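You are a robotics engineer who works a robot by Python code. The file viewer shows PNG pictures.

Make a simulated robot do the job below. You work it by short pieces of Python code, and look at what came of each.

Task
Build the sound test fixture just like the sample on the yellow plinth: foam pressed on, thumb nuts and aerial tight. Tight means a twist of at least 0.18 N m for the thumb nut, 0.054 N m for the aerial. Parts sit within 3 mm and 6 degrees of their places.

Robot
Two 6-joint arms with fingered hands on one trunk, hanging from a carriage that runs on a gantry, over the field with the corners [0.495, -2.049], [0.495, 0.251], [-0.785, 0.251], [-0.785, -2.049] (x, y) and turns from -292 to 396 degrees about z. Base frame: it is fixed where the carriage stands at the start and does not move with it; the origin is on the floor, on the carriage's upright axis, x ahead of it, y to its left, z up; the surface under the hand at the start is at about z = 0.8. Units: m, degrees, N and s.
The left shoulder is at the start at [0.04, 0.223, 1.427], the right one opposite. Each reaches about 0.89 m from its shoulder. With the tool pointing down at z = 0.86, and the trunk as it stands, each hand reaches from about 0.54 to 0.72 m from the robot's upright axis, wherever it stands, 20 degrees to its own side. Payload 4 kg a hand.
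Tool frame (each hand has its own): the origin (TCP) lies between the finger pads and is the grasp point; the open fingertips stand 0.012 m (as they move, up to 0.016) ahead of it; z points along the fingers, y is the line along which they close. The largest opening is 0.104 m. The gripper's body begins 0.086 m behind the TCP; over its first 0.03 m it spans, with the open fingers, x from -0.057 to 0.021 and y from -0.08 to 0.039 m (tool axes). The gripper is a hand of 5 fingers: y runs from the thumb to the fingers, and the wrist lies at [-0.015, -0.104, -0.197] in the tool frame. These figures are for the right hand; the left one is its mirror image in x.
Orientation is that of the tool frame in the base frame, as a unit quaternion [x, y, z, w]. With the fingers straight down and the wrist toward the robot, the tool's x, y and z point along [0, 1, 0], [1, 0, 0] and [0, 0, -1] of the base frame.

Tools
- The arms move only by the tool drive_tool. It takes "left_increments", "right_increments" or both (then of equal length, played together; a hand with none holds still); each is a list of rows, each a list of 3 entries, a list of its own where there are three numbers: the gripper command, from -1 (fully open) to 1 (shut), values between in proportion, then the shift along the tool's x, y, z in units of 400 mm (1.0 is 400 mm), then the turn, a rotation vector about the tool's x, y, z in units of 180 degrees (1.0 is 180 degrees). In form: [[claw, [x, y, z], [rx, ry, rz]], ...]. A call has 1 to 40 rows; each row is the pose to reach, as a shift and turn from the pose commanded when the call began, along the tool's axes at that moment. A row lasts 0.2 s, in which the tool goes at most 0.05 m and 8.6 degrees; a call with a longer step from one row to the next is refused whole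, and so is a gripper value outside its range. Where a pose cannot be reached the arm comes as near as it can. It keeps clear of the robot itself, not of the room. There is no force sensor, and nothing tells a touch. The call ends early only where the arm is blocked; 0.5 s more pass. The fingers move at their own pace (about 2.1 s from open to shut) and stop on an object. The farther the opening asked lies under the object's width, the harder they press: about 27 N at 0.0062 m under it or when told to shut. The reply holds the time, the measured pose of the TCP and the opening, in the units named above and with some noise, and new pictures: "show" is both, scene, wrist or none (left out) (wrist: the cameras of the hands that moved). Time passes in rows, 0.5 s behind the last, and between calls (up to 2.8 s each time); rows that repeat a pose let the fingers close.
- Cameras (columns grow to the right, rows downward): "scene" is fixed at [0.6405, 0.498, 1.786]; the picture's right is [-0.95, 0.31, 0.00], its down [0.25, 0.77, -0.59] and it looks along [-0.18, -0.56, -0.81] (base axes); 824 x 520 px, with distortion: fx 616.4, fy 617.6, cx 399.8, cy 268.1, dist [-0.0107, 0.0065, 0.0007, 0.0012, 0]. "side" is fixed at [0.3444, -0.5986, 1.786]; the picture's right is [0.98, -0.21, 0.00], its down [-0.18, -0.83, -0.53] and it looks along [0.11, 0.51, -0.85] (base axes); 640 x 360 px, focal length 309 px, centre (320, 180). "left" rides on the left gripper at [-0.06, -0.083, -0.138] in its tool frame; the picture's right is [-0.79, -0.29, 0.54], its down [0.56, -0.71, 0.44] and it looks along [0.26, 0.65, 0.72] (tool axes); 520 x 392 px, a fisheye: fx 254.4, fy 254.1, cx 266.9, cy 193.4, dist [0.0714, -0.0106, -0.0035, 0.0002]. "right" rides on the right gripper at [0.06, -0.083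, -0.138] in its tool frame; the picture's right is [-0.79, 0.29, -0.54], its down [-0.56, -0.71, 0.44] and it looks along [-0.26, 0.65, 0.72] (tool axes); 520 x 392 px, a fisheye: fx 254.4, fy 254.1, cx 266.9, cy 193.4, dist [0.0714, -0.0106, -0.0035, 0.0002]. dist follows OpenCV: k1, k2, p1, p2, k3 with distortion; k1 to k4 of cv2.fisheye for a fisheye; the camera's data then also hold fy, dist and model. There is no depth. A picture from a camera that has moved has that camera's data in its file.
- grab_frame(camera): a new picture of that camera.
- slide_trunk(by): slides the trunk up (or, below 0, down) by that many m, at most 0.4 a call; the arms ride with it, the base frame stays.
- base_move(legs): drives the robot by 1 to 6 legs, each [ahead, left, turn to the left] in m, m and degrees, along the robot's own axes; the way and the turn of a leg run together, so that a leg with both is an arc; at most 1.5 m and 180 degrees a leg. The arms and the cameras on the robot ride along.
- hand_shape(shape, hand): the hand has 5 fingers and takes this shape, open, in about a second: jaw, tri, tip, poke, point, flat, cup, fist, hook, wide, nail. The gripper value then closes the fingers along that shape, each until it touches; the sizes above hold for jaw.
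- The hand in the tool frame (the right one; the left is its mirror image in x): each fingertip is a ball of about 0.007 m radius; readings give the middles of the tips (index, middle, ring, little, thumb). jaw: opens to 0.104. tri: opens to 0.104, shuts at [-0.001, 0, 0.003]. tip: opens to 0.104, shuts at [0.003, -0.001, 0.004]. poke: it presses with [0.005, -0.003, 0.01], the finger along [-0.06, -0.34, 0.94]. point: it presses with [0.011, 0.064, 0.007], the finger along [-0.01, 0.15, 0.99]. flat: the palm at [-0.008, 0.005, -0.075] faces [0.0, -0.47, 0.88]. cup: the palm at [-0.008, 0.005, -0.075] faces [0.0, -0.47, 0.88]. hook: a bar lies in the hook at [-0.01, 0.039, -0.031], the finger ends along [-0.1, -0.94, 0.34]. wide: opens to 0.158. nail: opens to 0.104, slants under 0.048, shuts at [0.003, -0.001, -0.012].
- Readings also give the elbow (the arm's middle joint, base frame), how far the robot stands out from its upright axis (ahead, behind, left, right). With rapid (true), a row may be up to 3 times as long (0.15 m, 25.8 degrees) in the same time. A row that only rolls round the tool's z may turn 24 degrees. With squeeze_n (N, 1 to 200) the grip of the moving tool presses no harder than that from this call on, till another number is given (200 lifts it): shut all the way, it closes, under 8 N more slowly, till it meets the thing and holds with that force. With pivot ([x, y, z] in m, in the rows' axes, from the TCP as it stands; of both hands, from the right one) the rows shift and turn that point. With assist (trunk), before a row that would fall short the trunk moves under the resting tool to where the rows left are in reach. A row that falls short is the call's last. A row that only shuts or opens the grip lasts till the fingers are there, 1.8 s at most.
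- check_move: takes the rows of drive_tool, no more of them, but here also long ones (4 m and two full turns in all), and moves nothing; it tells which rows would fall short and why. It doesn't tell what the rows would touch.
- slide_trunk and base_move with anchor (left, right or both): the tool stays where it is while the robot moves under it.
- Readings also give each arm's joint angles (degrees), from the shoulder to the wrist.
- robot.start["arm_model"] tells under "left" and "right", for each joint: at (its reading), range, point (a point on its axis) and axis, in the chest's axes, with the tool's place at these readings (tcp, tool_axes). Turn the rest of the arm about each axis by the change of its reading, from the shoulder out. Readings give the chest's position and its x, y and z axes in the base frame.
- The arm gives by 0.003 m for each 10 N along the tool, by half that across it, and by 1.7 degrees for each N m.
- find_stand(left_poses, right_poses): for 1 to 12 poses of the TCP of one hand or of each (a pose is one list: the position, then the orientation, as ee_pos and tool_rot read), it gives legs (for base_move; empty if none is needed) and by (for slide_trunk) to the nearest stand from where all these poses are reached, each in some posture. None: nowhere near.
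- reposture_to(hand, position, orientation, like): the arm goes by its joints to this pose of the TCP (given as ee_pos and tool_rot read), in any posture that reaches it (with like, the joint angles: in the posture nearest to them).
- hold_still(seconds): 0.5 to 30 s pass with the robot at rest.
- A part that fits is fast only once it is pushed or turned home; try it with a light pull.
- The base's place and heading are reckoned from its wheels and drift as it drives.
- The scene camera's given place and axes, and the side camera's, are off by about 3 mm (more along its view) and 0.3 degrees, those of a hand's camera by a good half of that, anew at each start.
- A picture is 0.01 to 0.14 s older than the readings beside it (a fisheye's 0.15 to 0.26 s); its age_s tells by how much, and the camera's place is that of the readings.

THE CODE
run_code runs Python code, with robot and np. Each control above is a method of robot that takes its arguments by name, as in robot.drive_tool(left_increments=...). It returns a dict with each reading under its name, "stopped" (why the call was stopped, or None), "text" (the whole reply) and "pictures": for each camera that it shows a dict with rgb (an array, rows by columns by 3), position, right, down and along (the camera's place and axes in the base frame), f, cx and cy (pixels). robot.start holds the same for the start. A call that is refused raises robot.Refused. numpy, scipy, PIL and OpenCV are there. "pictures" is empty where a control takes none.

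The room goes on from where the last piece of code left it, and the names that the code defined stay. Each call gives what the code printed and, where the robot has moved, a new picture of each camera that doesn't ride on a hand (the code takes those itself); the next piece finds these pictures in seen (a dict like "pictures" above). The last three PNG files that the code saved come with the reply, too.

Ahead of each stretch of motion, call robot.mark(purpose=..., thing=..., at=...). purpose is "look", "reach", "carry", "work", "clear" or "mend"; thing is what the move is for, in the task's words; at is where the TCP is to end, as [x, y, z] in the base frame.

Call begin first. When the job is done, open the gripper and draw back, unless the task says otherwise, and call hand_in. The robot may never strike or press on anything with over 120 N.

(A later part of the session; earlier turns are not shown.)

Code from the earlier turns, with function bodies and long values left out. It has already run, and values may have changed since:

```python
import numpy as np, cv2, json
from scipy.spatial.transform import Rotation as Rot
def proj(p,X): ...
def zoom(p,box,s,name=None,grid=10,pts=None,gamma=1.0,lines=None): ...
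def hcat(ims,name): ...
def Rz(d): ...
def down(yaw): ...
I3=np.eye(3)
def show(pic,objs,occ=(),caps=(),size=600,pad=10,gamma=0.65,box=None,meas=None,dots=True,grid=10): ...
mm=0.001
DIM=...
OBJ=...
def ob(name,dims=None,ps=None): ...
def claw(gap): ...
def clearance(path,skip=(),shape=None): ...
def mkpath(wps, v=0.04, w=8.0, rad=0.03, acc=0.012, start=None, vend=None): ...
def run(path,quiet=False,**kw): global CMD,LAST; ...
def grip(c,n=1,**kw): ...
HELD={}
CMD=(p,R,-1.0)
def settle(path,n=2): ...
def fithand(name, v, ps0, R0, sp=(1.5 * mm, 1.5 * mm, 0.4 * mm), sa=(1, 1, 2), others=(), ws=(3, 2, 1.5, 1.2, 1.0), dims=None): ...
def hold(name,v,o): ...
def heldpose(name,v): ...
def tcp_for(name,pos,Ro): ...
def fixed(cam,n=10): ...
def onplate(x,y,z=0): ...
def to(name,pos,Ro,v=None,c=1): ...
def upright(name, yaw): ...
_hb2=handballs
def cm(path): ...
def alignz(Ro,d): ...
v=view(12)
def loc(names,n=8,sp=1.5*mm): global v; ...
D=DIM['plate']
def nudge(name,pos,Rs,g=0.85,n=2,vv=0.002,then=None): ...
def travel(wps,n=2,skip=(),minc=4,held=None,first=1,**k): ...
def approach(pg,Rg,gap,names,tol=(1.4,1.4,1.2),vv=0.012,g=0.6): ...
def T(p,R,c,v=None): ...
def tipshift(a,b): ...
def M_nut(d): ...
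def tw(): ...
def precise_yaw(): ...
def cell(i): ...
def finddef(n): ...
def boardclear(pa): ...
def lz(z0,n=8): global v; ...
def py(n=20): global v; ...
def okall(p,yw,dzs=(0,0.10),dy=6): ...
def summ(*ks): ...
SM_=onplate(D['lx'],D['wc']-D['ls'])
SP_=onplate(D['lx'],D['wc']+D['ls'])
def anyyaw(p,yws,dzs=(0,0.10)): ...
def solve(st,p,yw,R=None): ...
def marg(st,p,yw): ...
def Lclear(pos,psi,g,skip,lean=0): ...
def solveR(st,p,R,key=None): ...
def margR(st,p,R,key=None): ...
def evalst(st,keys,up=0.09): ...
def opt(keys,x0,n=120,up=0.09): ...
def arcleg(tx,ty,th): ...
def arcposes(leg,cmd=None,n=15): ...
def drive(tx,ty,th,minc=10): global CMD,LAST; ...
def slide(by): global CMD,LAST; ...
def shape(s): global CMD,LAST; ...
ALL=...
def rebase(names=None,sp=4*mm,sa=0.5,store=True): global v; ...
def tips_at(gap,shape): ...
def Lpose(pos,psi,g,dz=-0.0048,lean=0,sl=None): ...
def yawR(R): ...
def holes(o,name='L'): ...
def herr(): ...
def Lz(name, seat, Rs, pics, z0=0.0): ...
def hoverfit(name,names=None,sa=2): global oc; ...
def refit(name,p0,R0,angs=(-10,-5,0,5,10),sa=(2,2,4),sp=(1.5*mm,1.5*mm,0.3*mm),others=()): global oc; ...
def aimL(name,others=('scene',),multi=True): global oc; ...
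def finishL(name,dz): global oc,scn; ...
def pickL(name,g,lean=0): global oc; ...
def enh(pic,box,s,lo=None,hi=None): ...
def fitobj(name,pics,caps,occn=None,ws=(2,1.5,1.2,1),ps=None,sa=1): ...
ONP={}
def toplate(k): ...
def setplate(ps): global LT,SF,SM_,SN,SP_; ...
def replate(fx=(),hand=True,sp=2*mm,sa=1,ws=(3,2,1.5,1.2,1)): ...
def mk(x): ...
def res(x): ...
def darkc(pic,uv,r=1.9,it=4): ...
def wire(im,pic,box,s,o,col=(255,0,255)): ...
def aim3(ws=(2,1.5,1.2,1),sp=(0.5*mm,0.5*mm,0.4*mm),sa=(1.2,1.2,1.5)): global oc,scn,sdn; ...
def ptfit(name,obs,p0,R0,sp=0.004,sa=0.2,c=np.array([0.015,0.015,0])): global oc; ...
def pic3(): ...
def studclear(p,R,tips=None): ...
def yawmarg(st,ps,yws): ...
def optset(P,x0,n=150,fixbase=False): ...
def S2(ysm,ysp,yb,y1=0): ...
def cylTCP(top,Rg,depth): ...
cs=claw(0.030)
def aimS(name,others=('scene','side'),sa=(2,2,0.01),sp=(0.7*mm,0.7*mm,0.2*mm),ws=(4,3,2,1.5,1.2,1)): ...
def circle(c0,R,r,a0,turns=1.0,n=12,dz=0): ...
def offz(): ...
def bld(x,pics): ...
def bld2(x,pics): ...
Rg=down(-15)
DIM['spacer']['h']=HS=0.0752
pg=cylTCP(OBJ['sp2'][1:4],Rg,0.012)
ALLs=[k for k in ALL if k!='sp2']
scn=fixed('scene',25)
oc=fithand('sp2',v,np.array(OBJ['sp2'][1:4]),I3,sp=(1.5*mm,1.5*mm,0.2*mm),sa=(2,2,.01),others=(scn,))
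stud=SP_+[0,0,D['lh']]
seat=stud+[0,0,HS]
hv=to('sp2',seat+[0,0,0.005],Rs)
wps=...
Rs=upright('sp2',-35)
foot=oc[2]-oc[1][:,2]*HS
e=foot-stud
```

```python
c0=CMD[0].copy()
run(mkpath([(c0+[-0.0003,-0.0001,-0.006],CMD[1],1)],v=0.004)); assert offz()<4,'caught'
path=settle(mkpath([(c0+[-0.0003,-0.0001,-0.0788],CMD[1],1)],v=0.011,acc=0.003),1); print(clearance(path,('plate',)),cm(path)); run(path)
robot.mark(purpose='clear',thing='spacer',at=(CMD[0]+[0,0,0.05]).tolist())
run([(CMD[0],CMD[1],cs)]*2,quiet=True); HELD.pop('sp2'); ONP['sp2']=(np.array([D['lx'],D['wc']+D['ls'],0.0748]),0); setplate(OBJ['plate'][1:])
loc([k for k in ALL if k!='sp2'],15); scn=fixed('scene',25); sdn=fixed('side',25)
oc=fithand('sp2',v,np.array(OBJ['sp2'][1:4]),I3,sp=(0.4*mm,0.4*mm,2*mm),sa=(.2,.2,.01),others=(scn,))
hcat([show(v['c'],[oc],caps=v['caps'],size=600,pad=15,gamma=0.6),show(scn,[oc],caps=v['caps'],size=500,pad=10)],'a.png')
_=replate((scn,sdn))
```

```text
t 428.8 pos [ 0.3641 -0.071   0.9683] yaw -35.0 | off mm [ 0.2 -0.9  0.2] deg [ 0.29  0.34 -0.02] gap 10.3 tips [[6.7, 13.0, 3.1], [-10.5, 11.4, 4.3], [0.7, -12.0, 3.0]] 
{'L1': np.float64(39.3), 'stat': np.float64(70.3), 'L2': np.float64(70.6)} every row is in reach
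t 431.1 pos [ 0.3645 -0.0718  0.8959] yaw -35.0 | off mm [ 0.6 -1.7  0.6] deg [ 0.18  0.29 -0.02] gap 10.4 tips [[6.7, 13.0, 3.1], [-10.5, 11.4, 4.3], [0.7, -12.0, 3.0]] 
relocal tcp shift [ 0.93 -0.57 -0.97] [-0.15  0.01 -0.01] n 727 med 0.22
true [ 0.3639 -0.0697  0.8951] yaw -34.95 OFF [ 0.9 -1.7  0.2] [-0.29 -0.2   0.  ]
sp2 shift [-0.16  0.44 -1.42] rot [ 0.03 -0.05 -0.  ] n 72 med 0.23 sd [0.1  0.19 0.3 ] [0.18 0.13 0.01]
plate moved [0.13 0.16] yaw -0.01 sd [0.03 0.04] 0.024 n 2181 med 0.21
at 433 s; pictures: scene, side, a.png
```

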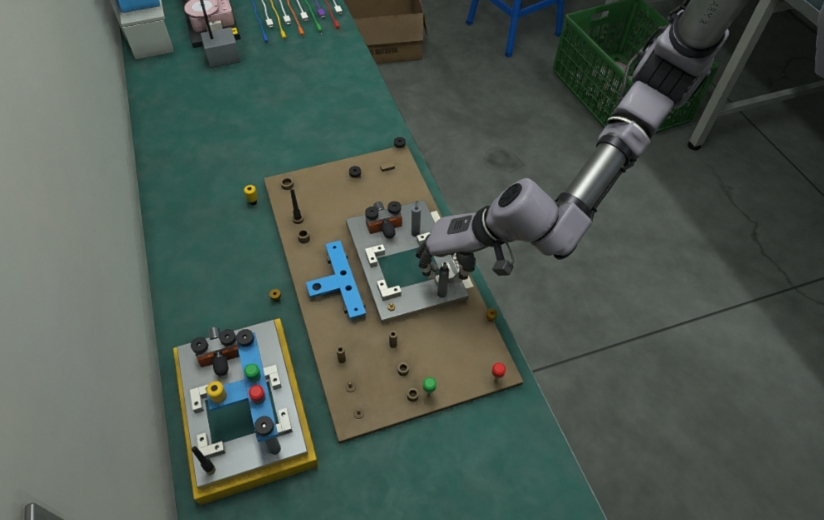

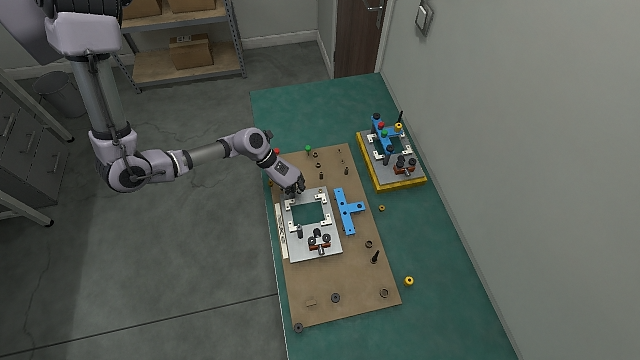

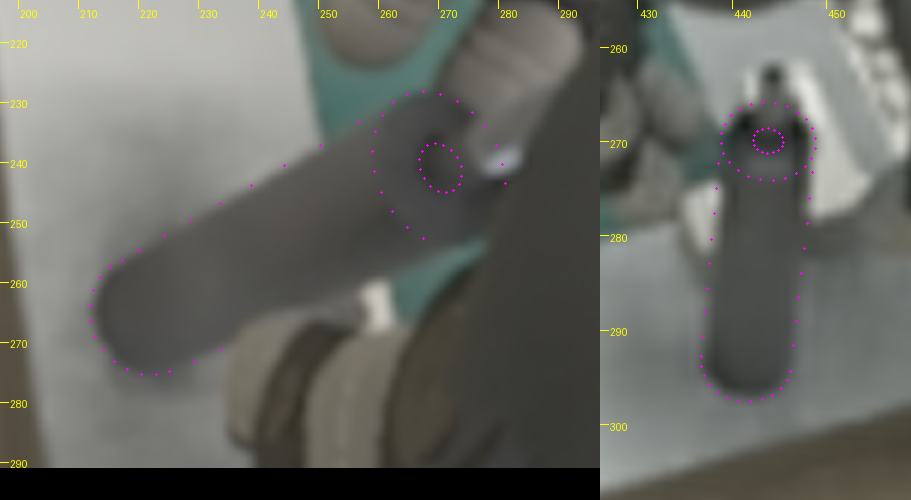

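```python
for g in(0.031,0.088):
    B=_hb2(tips_at(g,'tri'))*1e3; print(g,'index',B[[0,11,18,22]].round(0).tolist(),'middle',B[[23,34,42,47]].round(0).tolist(),'thumb',B[[96,107,115,120]].round(0).tolist())
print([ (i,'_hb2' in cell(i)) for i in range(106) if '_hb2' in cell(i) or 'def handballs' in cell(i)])
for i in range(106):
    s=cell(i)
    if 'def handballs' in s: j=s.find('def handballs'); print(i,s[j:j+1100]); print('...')
```

```text
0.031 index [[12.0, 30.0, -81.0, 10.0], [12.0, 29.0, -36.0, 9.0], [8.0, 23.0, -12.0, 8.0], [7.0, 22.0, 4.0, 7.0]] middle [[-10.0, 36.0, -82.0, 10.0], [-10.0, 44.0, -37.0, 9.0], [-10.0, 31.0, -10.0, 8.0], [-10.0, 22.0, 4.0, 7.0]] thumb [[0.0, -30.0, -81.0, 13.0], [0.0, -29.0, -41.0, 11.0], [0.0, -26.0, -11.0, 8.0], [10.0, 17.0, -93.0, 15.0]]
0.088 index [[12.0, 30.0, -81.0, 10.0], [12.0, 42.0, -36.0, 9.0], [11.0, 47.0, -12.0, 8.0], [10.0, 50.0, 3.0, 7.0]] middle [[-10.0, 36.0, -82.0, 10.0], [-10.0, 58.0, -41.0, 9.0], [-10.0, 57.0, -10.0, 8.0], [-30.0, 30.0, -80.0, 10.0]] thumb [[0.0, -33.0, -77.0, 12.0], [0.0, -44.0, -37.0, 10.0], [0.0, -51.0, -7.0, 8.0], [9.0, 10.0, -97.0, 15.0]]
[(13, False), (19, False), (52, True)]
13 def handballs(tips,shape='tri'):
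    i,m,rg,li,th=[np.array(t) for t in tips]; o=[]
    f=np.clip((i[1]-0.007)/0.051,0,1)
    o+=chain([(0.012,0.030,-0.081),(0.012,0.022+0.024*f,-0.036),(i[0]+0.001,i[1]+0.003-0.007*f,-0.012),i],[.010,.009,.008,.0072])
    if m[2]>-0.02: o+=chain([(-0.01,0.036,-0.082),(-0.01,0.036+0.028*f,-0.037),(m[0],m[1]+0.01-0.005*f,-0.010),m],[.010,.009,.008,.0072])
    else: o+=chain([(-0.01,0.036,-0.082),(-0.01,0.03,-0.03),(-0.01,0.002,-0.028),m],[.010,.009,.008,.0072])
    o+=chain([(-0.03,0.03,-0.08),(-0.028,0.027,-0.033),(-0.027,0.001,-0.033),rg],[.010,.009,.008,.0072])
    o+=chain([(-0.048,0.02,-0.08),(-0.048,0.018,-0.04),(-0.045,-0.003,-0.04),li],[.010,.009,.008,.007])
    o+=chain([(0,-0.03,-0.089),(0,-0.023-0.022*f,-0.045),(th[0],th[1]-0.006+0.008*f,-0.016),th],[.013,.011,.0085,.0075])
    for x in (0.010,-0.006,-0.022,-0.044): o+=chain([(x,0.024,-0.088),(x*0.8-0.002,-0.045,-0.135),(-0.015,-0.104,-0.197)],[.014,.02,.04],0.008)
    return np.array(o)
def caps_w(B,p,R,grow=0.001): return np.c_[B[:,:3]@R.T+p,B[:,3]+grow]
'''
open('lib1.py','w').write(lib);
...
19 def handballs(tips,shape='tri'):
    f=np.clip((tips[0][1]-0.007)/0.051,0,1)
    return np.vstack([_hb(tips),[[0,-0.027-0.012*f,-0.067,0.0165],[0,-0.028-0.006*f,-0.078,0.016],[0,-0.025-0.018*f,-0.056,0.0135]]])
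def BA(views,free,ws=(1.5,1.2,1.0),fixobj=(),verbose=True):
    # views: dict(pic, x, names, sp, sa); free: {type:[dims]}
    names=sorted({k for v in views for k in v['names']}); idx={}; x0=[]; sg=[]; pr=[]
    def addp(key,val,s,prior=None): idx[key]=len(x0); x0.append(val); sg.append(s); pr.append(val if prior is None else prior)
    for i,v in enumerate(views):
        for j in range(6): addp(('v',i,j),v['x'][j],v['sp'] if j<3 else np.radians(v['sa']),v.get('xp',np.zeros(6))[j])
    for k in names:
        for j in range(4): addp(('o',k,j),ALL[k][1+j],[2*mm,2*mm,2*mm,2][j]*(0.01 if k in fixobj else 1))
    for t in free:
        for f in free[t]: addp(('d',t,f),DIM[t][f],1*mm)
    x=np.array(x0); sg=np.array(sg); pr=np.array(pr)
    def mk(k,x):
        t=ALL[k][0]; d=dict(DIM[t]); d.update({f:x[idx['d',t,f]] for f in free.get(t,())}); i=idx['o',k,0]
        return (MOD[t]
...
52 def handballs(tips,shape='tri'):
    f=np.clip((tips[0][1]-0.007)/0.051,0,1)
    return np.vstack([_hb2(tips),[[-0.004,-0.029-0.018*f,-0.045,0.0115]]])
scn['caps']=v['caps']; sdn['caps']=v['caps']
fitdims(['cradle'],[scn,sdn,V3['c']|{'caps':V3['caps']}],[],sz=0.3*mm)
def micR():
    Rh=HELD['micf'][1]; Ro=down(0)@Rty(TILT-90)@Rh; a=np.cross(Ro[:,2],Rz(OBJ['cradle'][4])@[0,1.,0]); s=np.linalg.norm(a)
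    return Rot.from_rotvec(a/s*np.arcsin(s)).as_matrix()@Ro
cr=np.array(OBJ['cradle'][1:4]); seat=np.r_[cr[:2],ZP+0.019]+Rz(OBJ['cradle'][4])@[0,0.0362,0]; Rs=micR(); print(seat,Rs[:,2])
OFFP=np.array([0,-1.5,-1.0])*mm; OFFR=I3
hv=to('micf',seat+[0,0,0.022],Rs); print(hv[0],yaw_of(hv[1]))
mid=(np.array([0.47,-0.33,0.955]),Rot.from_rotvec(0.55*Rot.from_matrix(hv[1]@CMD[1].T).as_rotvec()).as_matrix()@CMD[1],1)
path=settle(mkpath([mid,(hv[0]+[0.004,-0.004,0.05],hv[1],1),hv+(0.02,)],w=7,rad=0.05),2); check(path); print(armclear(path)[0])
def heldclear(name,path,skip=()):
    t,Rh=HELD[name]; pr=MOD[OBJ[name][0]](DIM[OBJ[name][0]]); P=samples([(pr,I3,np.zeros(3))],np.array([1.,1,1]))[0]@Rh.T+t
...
at 433 s; pictures: none, as the robot has not moved
```

```python
im=zoom(scn,(300,232,376,326),11,gamma=0.6,grid=10); im.save('a.png')
o=ob('bridge')
for yb in(-60,-50,-40,40,50,60): print(yb,proj(scn,np.array([o[2]+[s*0.02,yb*mm,-0.0075] for s in(-1,1)])).round(1).tolist())
```

```text
-60 [[346.3, 252.4], [326.5, 257.6]]
-50 [[347.7, 256.3], [327.8, 261.6]]
-40 [[349.1, 260.2], [329.1, 265.6]]
40 [[360.8, 293.0], [340.1, 298.8]]
50 [[362.3, 297.3], [341.5, 303.1]]
60 [[363.9, 301.6], [343.0, 307.5]]
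at 433 s; pictures: a.png
```

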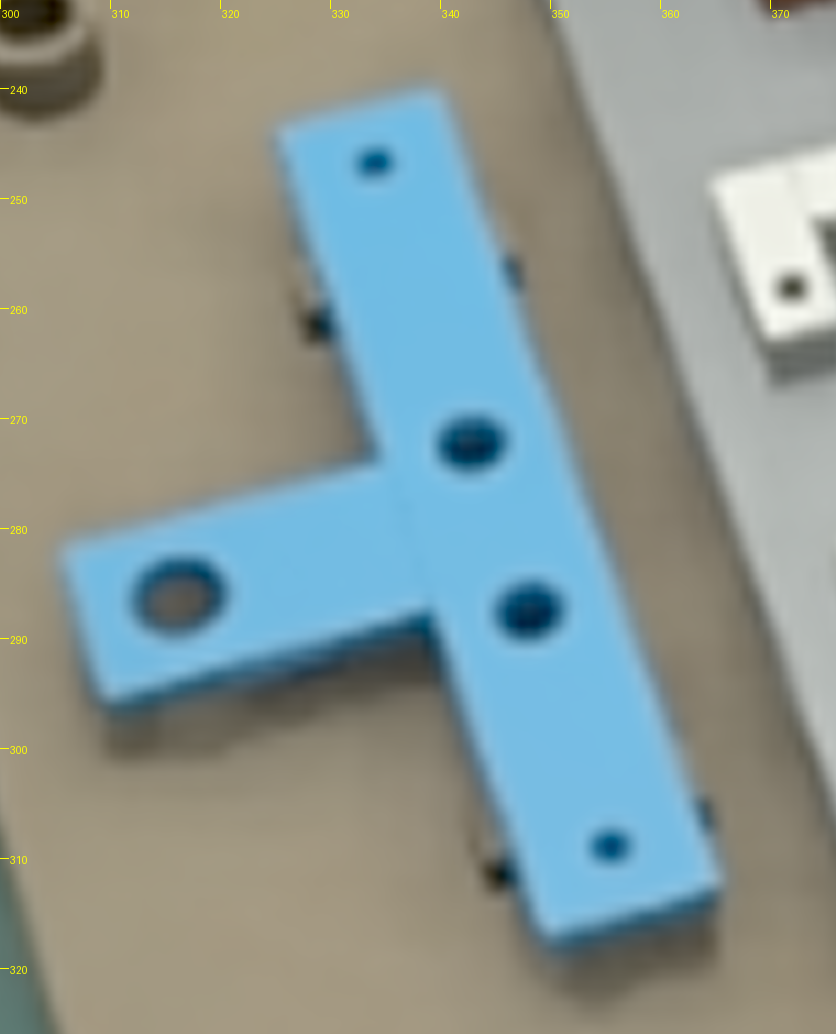

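```python
setplate(_); HB=DIM['bridge']['h']; cb=claw(0.040)
def brTCP(): o=ob('bridge'); R=down(OBJ['bridge'][4]); return o[2]+o[1]@np.array([0.0003,-0.0308,-0.0002]),R
pg,Rg=brTCP(); OFFP=np.array([1.0,-0.3,-1.0])*mm; OFFR=I3
print(clearance([(pg,Rg,cb)],('bridge',)))
robot.mark(purpose='reach',thing='bridge',at=pg.tolist())
travel([(CMD[0]+[0,0,0.052],CMD[1],cs),(np.array([0.46,-0.14,0.94]),down(-12),cb),T(pg+[-0.003,0.002,0.05],Rg,cb),T(pg+[0,0,0.016],Rg,cb,0.012)],rad=0.025,skip=('bridge',),first=3)
hoverfit('bridge',sa=1).save('a.png'); print((v['p']-pg)*1e3)
```

```text
{'plate': np.float64(4.9), 'stat': np.float64(8.0), 'L4': np.float64(14.5)}
rows 15 every row is in reach hand {'plate': 11.6, 'L4': 17.1, 'stat': 23.0} held None arm 74 step 12.0 q [-7.0, 34.0, 56.0, 27.0, -20.0, 20.0]
t 435.7 pos [ 0.5266 -0.1946  0.8488] yaw 0.0 | off mm [ 1.1 -1.   0.6] deg [ 0.16  0.16 -0.05] gap 40.1 tips [[8.9, 27.3, 4.1], [-11.0, 26.9, 4.1], [-0.2, -27.8, 3.3]] 
relocal tcp shift [ 0.61  1.52 -1.49] [-0.28  0.07 -0.04] n 392 med 0.30
true [ 0.5255 -0.1924  0.848 ] yaw -0.09 OFF [ 1.5 -1.8  0.2] [-0.44 -0.06  0.14]
bridge shift [-0.4  -0.2   0.08] rot [-0.  -0.  -0.1] n 150 med 0.36 sd [0.08 0.05 0.12] [0.01 0.01 0.06]
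[-0.4997  1.4842 14.8119]
at 436 s; pictures: scene, side, a.png
```

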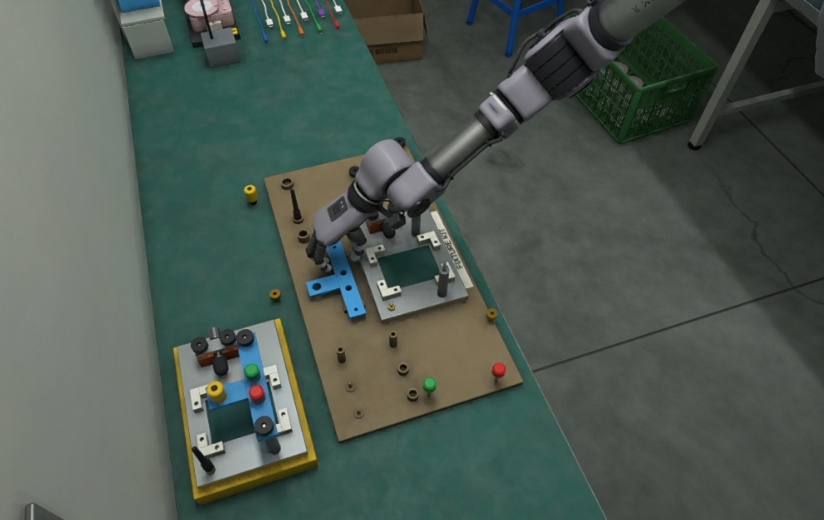

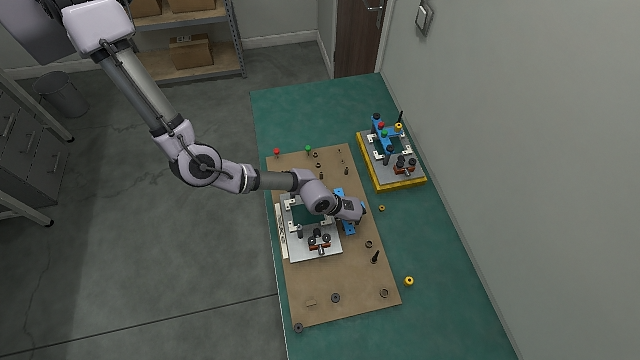

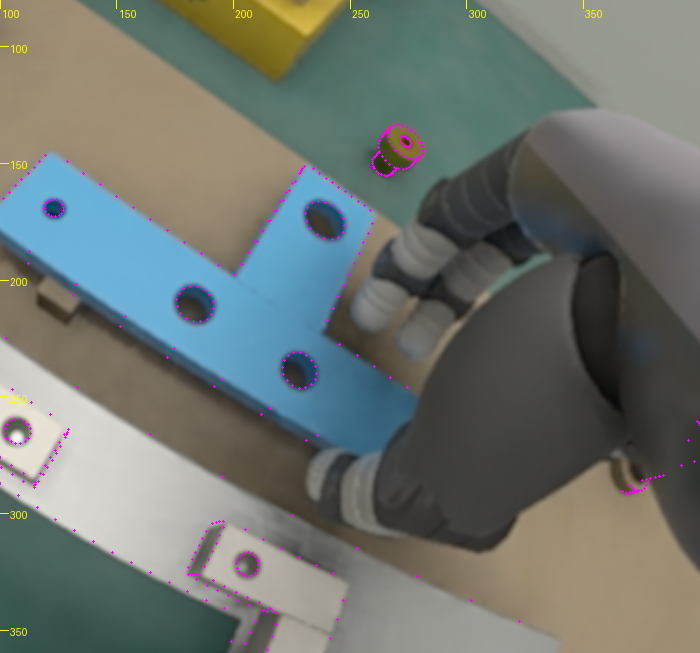

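```python
pg,Rg=brTCP(); pg=pg+[0,-0.0015,0]; OFFP=np.array([1.3,-1.2,-0.6])*mm; OFFR=I3
approach(pg,Rg,0.040,ALL,vv=0.006,tol=(1.5,1.8,1.3))
grip(1,n=3,squeeze_n=20); loc([k for k in ALL if k!='bridge'],15); scn=fixed('scene',25)
oc=fithand('bridge',v,np.array(OBJ['bridge'][1:4]),Rz(OBJ['bridge'][4]),sp=(1.5*mm,1.5*mm,0.5*mm),sa=(1,1,2),others=(scn,),ws=(6,4,3,2,1.5,1.2,1)); hold('bridge',v,oc)
hcat([show(v['c'],[oc],caps=v['caps'],size=750,box=(80,130,320,310),gamma=0.8),show(scn,[oc],caps=v['caps'],size=500,pad=6)],'a.png')
```

```text
clear {'bridge': 2.8, 'plate': 3.0, 'stat': 8.1}
relocal tcp shift [1.19 0.05 0.13] [-0.31 -0.09 -0.12] n 493 med 0.32
true [ 0.5257 -0.1954  0.8324] yaw -0.08 OFF [ 1.1 -1.3  0.3] [-0.36  0.03  0.04]
error [ 0.2  0.1 -0.9]
t 438.7 pos [ 0.527  -0.1976  0.832 ] yaw -0.2 | off mm [ 1.7 -1.4 -0.7] deg [ 0.24  0.08 -0.11] gap 23.6 tips [[7.1, 19.9, 4.1], [-10.4, 18.4, 4.1], [-0.3, -19.8, 3.1]] 
relocal tcp shift [ 1.97 -0.08 -0.02] [-0.18 -0.02 -0.08] n 338 med 0.27
true [ 0.5263 -0.1957  0.8322] yaw -0.11 OFF [ 0.5 -1.1  0.5] [-0.29 -0.12  0.06]
bridge shift [0.34 0.03 0.14] rot [ 0.08  0.28 -1.15] n 317 med 0.19 sd [0.06 0.06 0.13] [0.13 0.13 0.07]
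 in hand [32.48 -0.8  -1.26] axis [ 0.0036  0.0027 -1.    ]
at 439 s; pictures: scene, side, a.png
```

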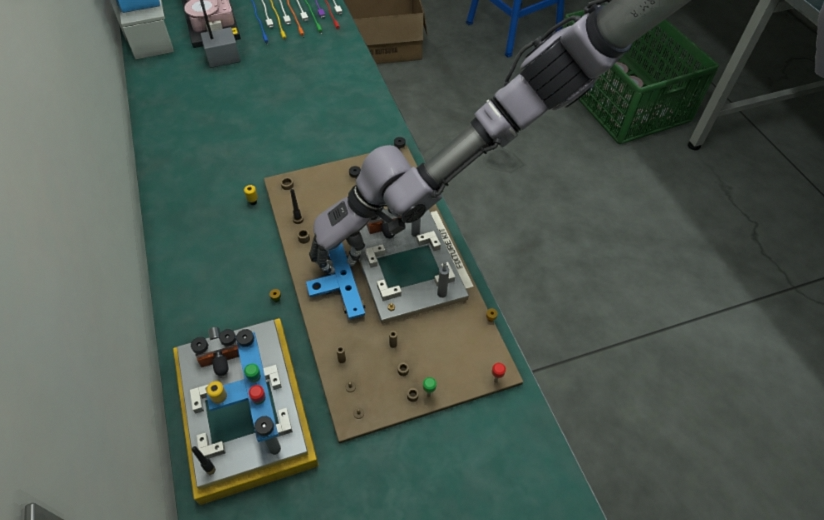

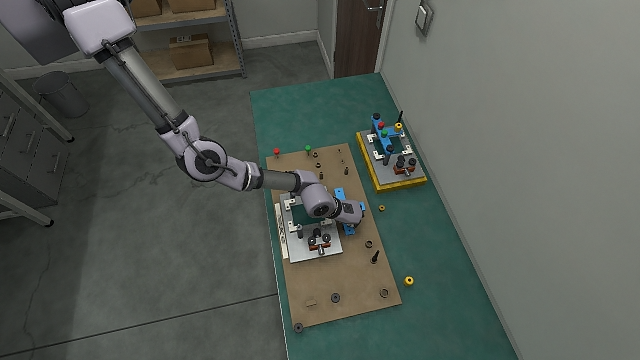

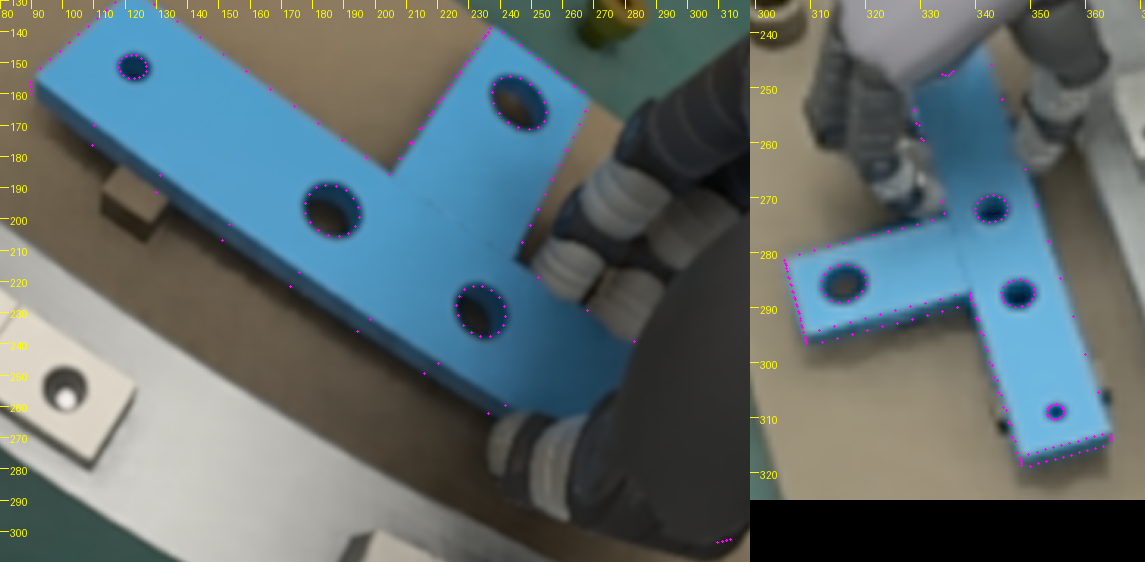

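```python
seat=onplate(D['lx'],D['wc'],D['lh']+HB); Rs=Rz(OBJ['plate'][4]); OFFP=np.array([1.0,0,-0.5])*mm; OFFR=I3
robot.mark(purpose='carry',thing='bridge',at=tcp_for('bridge',seat+[0,0,-0.018],Rs)[0].tolist())
hv=to('bridge',seat+[0,0,0.013],Rs)
wps=[(CMD[0]+[0,0,0.05],CMD[1],1),(np.array([0.47,-0.19,0.95]),CMD[1],1),(hv[0]+[0.004,0,0.012],hv[1],1),hv+(0.008,)]
travel(wps,rad=0.04,held='bridge',first=2,minc=5,v=0.03)
def berr():
    out=[]
    for y,s in((-0.075,SM_),(0.075,SP_)): out.append(((oc[2]+oc[1]@np.array([0,y,-HB])-s-[0,0,D['lh']])*1e3).round(2).tolist())
    print('  holes - tips: SM',out[0],'SP',out[1]); return np.array(out)
def aimB(ws=(3,2,1.5,1.2,1),sa=(2,1.5,1),sp=(1*mm,1*mm,1*mm)):
    global oc,scn,sdn
    loc(ALL,15); scn=fixed('scene',25); sdn=fixed('side',25)
    oc=fithand('bridge',v,*heldpose('bridge',v),sp=sp,sa=sa,others=(scn,sdn),ws=ws); hold('bridge',v,oc); print('  rot',np.degrees(Rot.from_matrix(oc[1]@Rs.T).as_rotvec()).round(2))
    hcat([show(v['c'],[oc,ob('plate')],caps=v['caps'],size=700,box=(80,110,320,310),gamma=0.8),show(scn,[oc],caps=v['caps'],size=500,pad=6),show(sdn,[oc],caps=v['caps'],size=400,pad=6)],'a.png'); return berr()
aimB(ws=(10,7,4,3,2,1.5,1.2,1),sa=(3,2,2))
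```

```text
rows 14 every row is in reach hand {'plate': 31.6, 'sp1': 36.9, 'L4': 39.3} held {'plate': 15.9, 'sp1': 30.7, 'sp2': 30.9} arm 69 step 11.0 q [-53.0, 47.0, 97.0, -23.0, -24.0, 94.0]
t 441.7 pos [ 0.3643 -0.1811  0.9413] yaw 0.5 | off mm [ 0.2 -1.7 -0.8] deg [ 0.12 -0.01  0.12] gap 23.5 tips [[7.1, 19.9, 4.1], [-10.4, 18.4, 4.1], [-0.3, -19.8, 3.1]] 
relocal tcp shift [ 2.37  0.62 -0.6 ] [-0.03 -0.11 -0.04] n 838 med 0.28
true [ 0.3646 -0.1801  0.9431] yaw 0.28 OFF [ 1.   0.2 -1. ] [-0.13 -0.04  0.09]
bridge shift [ 0.54 -0.45 -0.64] rot [-1.62  1.23  0.02] n 434 med 0.18 sd [0.06 0.05 0.11] [0.1  0.11 0.05]
 in hand [32.03 -0.27 -0.62] axis [ 0.0318  0.0244 -0.9992]
  rot [-1.49  1.28 -0.08]
  holes - tips: SM [0.32, -0.93, 14.9] SP [0.48, -0.75, 10.96]
at 442 s; pictures: scene, side, a.png
```

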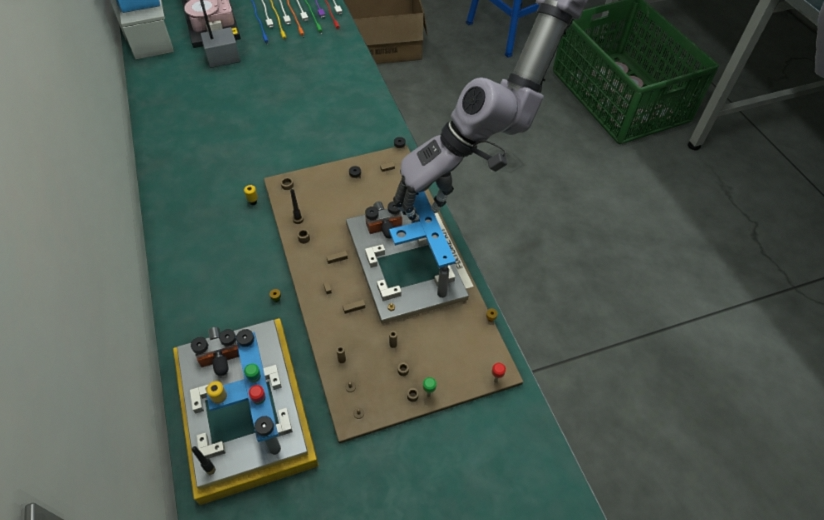

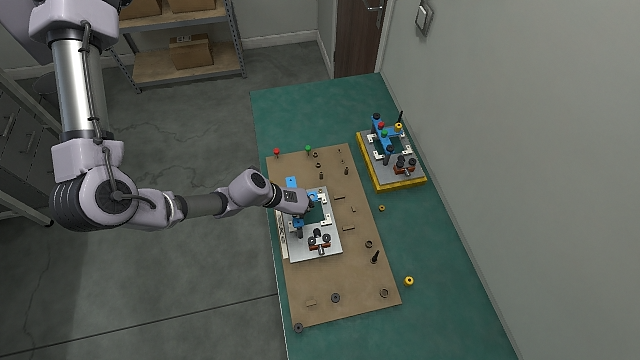

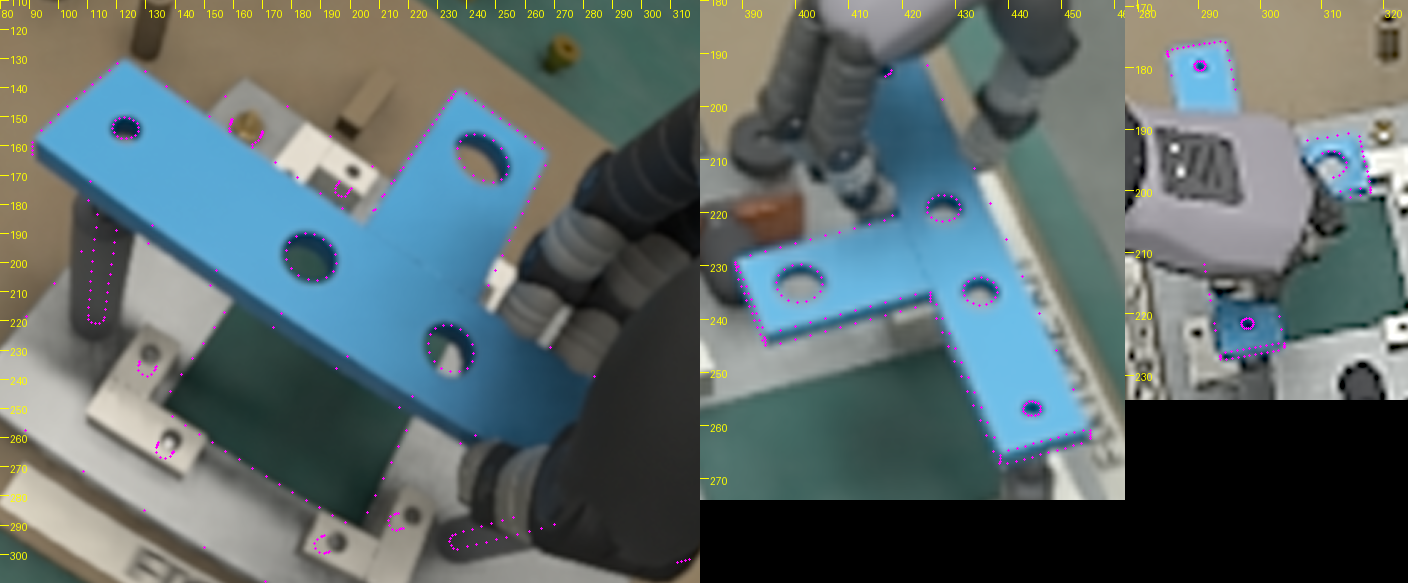

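```python
nudge('bridge',seat+[0,0,0.006],Rs,g=0.7,n=2,vv=0.004,then=[0,0,-0.0035]); e=aimB()
```

```text
t 442.8 pos [ 0.3641 -0.1806  0.9315] yaw 0.3 | off mm [ 0.3 -1.7  0.6] deg [ 0.17  0.38 -0.12] gap 23.5 tips [[7.1, 19.9, 4.1], [-10.4, 18.4, 4.1], [0.0, -18.8, 2.8]] 
relocal tcp shift [ 0.6  -0.2  -0.19] [ 0.1  -0.01  0.  ] n 869 med 0.27
true [ 0.3643 -0.1793  0.9317] yaw 0.30 OFF [ 0.9 -0.1 -0.8] [-0.1  -0.42  0.13]
bridge shift [ 0.24  0.01 -0.27] rot [ 0.09 -0.09  0.05] n 438 med 0.21 sd [0.06 0.05 0.11] [0.1  0.11 0.05]
 in hand [32.03 -0.04 -0.34] axis [ 0.0302  0.0228 -0.9993]
  rot [0.06 0.28 0.02]
  holes - tips: SM [0.5, -0.02, 1.99] SP [0.47, 0.22, 2.12]
at 443 s; pictures: scene, side, a.png
```

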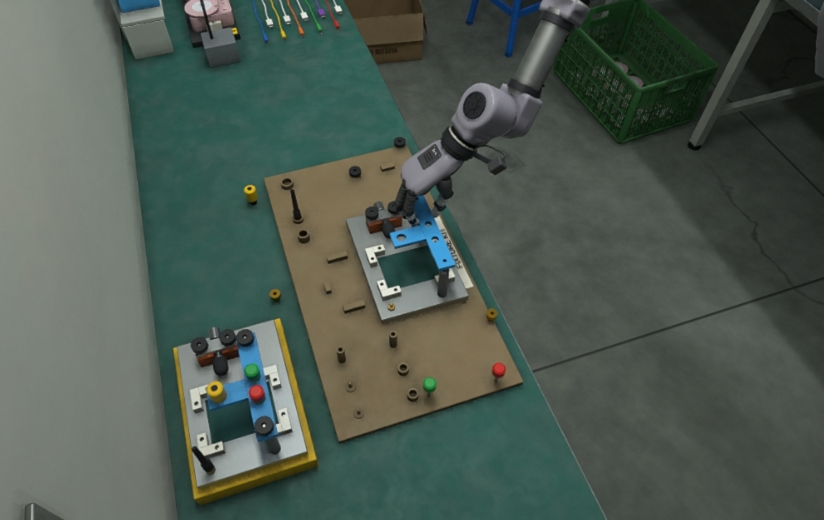

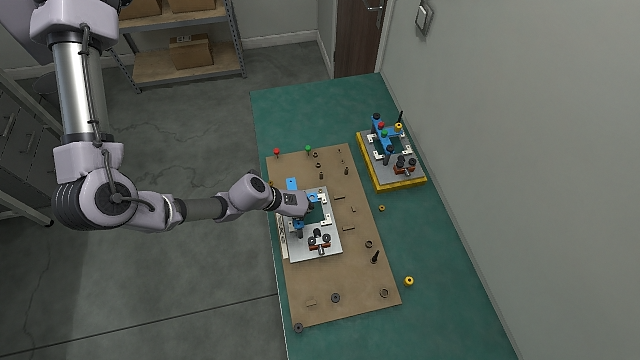

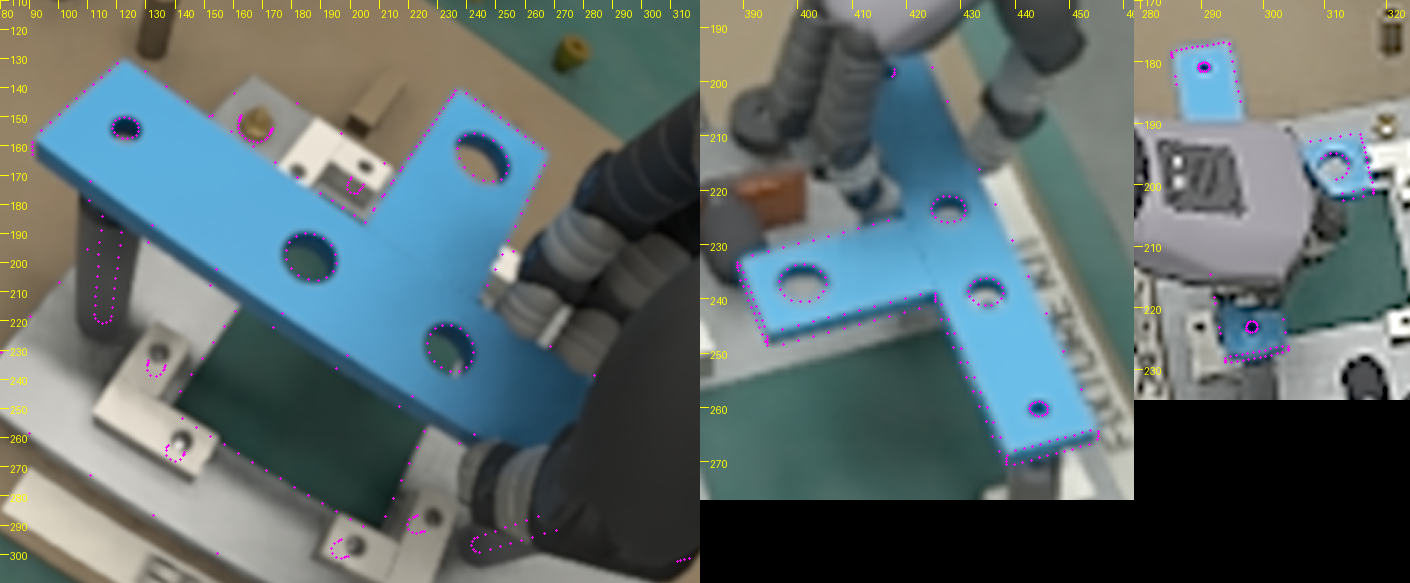

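```python
run(settle(mkpath([(CMD[0]+[-0.0003,0,-0.002],CMD[1],1),(CMD[0]+[-0.0003,0,-0.0085],CMD[1],1)],v=0.0025,rad=0.001),2)); e=aimB(ws=(5,3,2,1.5,1.2,1))
```

```text
t 444.1 pos [ 0.3637 -0.1803  0.9219] yaw 0.3 | off mm [ 0.2 -1.4 -0.5] deg [ 0.17  0.38 -0.12] gap 23.5 tips [[7.1, 19.9, 4.1], [-10.4, 18.4, 4.1], [0.0, -18.8, 2.8]] 
relocal tcp shift [ 0.99  0.16 -1.38] [-0.05  0.06 -0.03] n 875 med 0.28
true [ 0.3635 -0.18    0.9225] yaw 0.32 OFF [ 1.5  0.6 -0.2] [-0.07 -0.4   0.11]
bridge shift [-0.14  0.18  0.14] rot [-0.45  0.07 -0.11] n 431 med 0.24 sd [0.06 0.06 0.12] [0.11 0.11 0.06]
 in hand [32.21 -0.17 -0.48] axis [ 0.0381  0.0241 -0.999 ]
  rot [-0.43  0.34 -0.08]
  holes - tips: SM [-0.62, -0.59, -6.43] SP [-0.43, -0.35, -7.56]
at 444 s; pictures: scene, side, a.png
```

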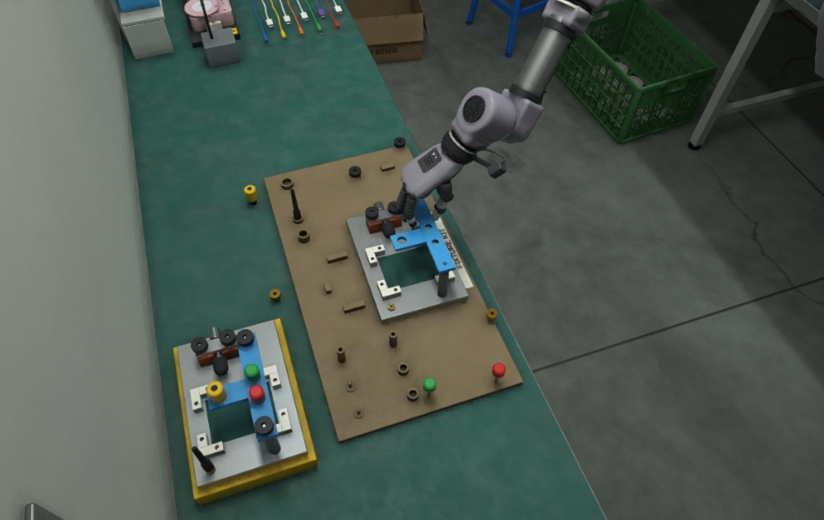

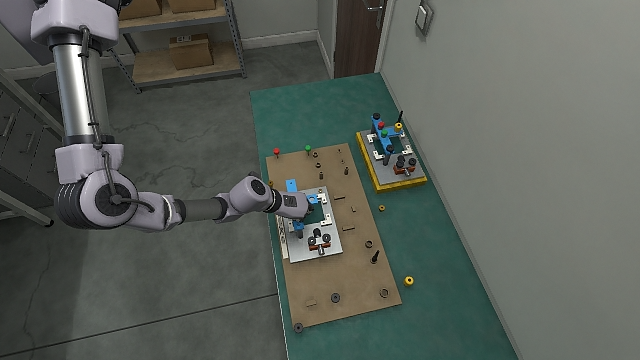

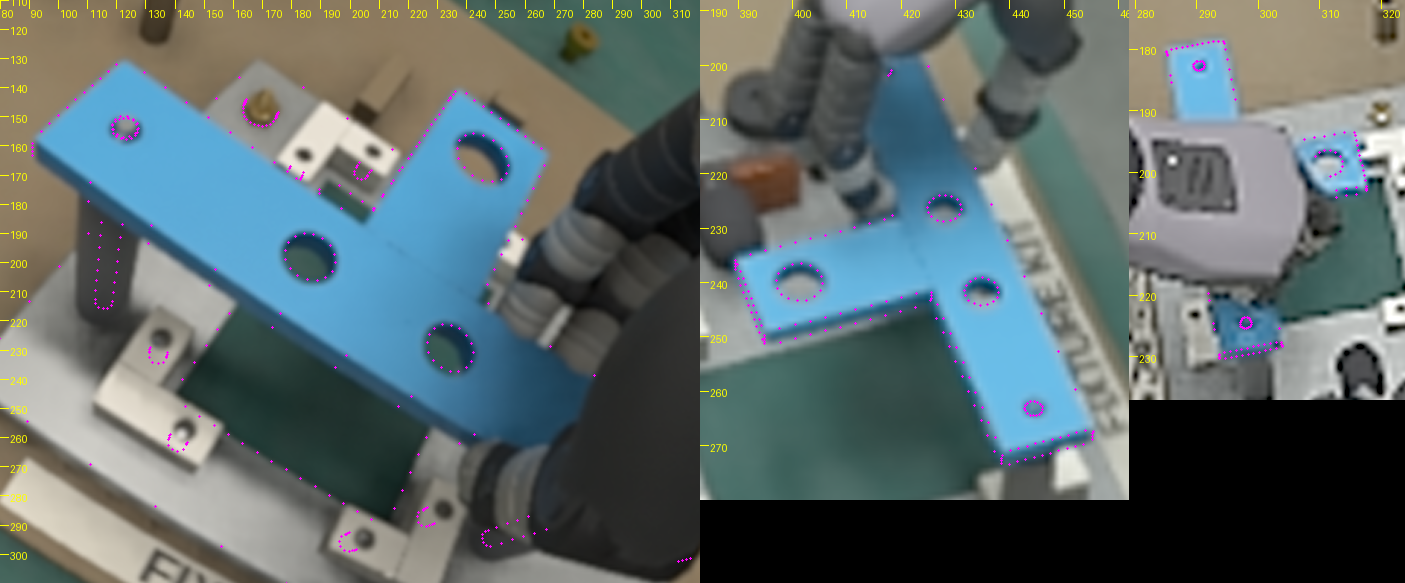

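```python
run(settle(mkpath([(CMD[0]+[0.00035,0.00035,-0.001],CMD[1],1),(CMD[0]+[0.00035,0.00035,-0.0065],CMD[1],1)],v=0.002,rad=0.0005),2)); e=aimB(ws=(7,5,3,2,1.5,1.2,1),sa=(3,1.5,1))
```

```text
t 445.4 pos [ 0.364  -0.1802  0.9162] yaw 0.3 | off mm [ 0.2 -1.6  0.3] deg [ 0.17  0.38 -0.12] gap 23.5 tips [[7.1, 19.9, 4.1], [-10.4, 18.4, 4.1], [0.0, -18.8, 2.8]] 
relocal tcp shift [ 2.03 -0.35 -0.45] [ 0.01 -0.07 -0.01] n 875 med 0.26
true [ 0.3641 -0.1791  0.9172] yaw 0.29 OFF [ 1.2  0.1 -1.3] [-0.08 -0.37  0.14]
bridge shift [-0.01  0.04 -0.11] rot [-0.1   0.01  0.08] n 395 med 0.25 sd [0.06 0.06 0.13] [0.12 0.12 0.06]
 in hand [32.24 -0.18 -0.37] axis [ 0.0399  0.0243 -0.9989]
  rot [-0.52  0.32 -0.02]
  holes - tips: SM [0.08, 0.29, -11.78] SP [0.13, 0.53, -13.16]
at 445 s; pictures: scene, side, a.png
```

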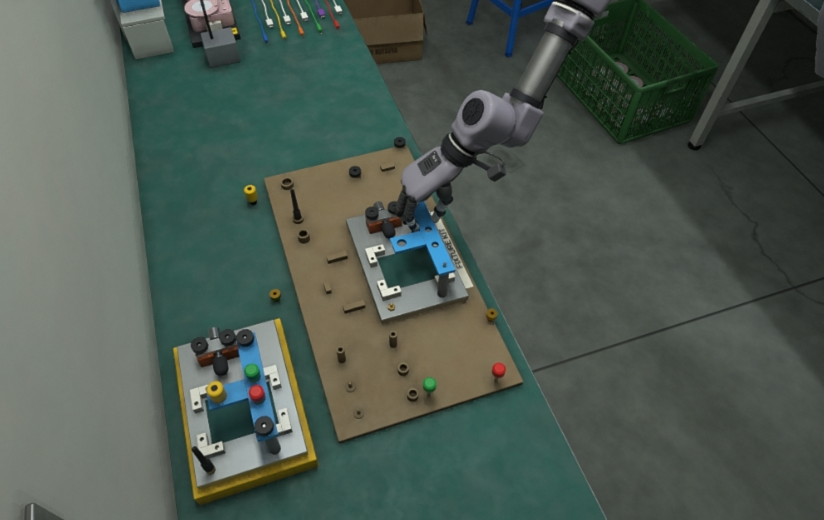

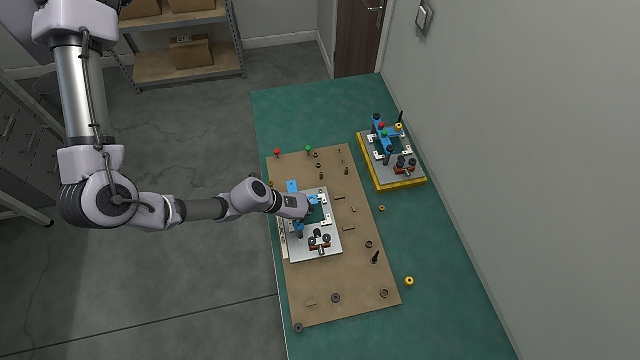

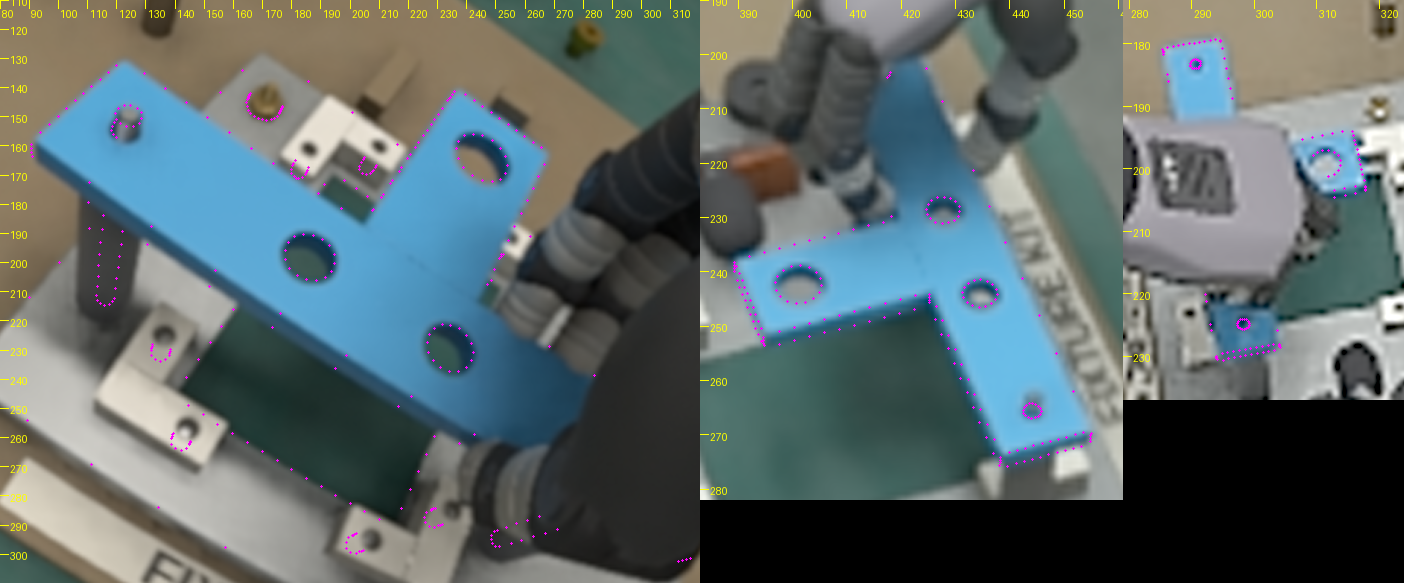

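```python
run(settle(mkpath([(CMD[0]+[0,-0.0001,-0.0066],CMD[1],1)],v=0.002),2)); e=aimB(ws=(7,5,3,2,1.5,1.2,1),sa=(3,1.5,1))
```

```text
t 446.7 pos [ 0.3661 -0.1802  0.9114] yaw 0.3 | off mm [ 2.3 -1.5  2.1] deg [ 0.17  0.22 -0.12] gap 23.5 tips [[7.1, 19.9, 4.1], [-10.4, 18.4, 4.1], [0.0, -19.0, 2.8]] 
relocal tcp shift [-0.15  1.33 -0.39] [ 0.04 -0.05  0.1 ] n 870 med 0.29
true [ 0.3646 -0.1788  0.9114] yaw 0.26 OFF [ 0.7 -0.3 -2.1] [-0.1  -0.34  0.17]
bridge shift [-0.22 -0.29  0.57] rot [0.31 0.01 0.14] n 394 med 0.22 sd [0.06 0.06 0.12] [0.12 0.11 0.06]
 in hand [31.97 -0.39 -0.95] axis [ 0.0345  0.0244 -0.9991]
  rot [-0.19  0.3   0.08]
  holes - tips: SM [0.55, 0.37, -17.42] SP [0.34, 0.61, -17.93]
at 447 s; pictures: scene, side, a.png
```

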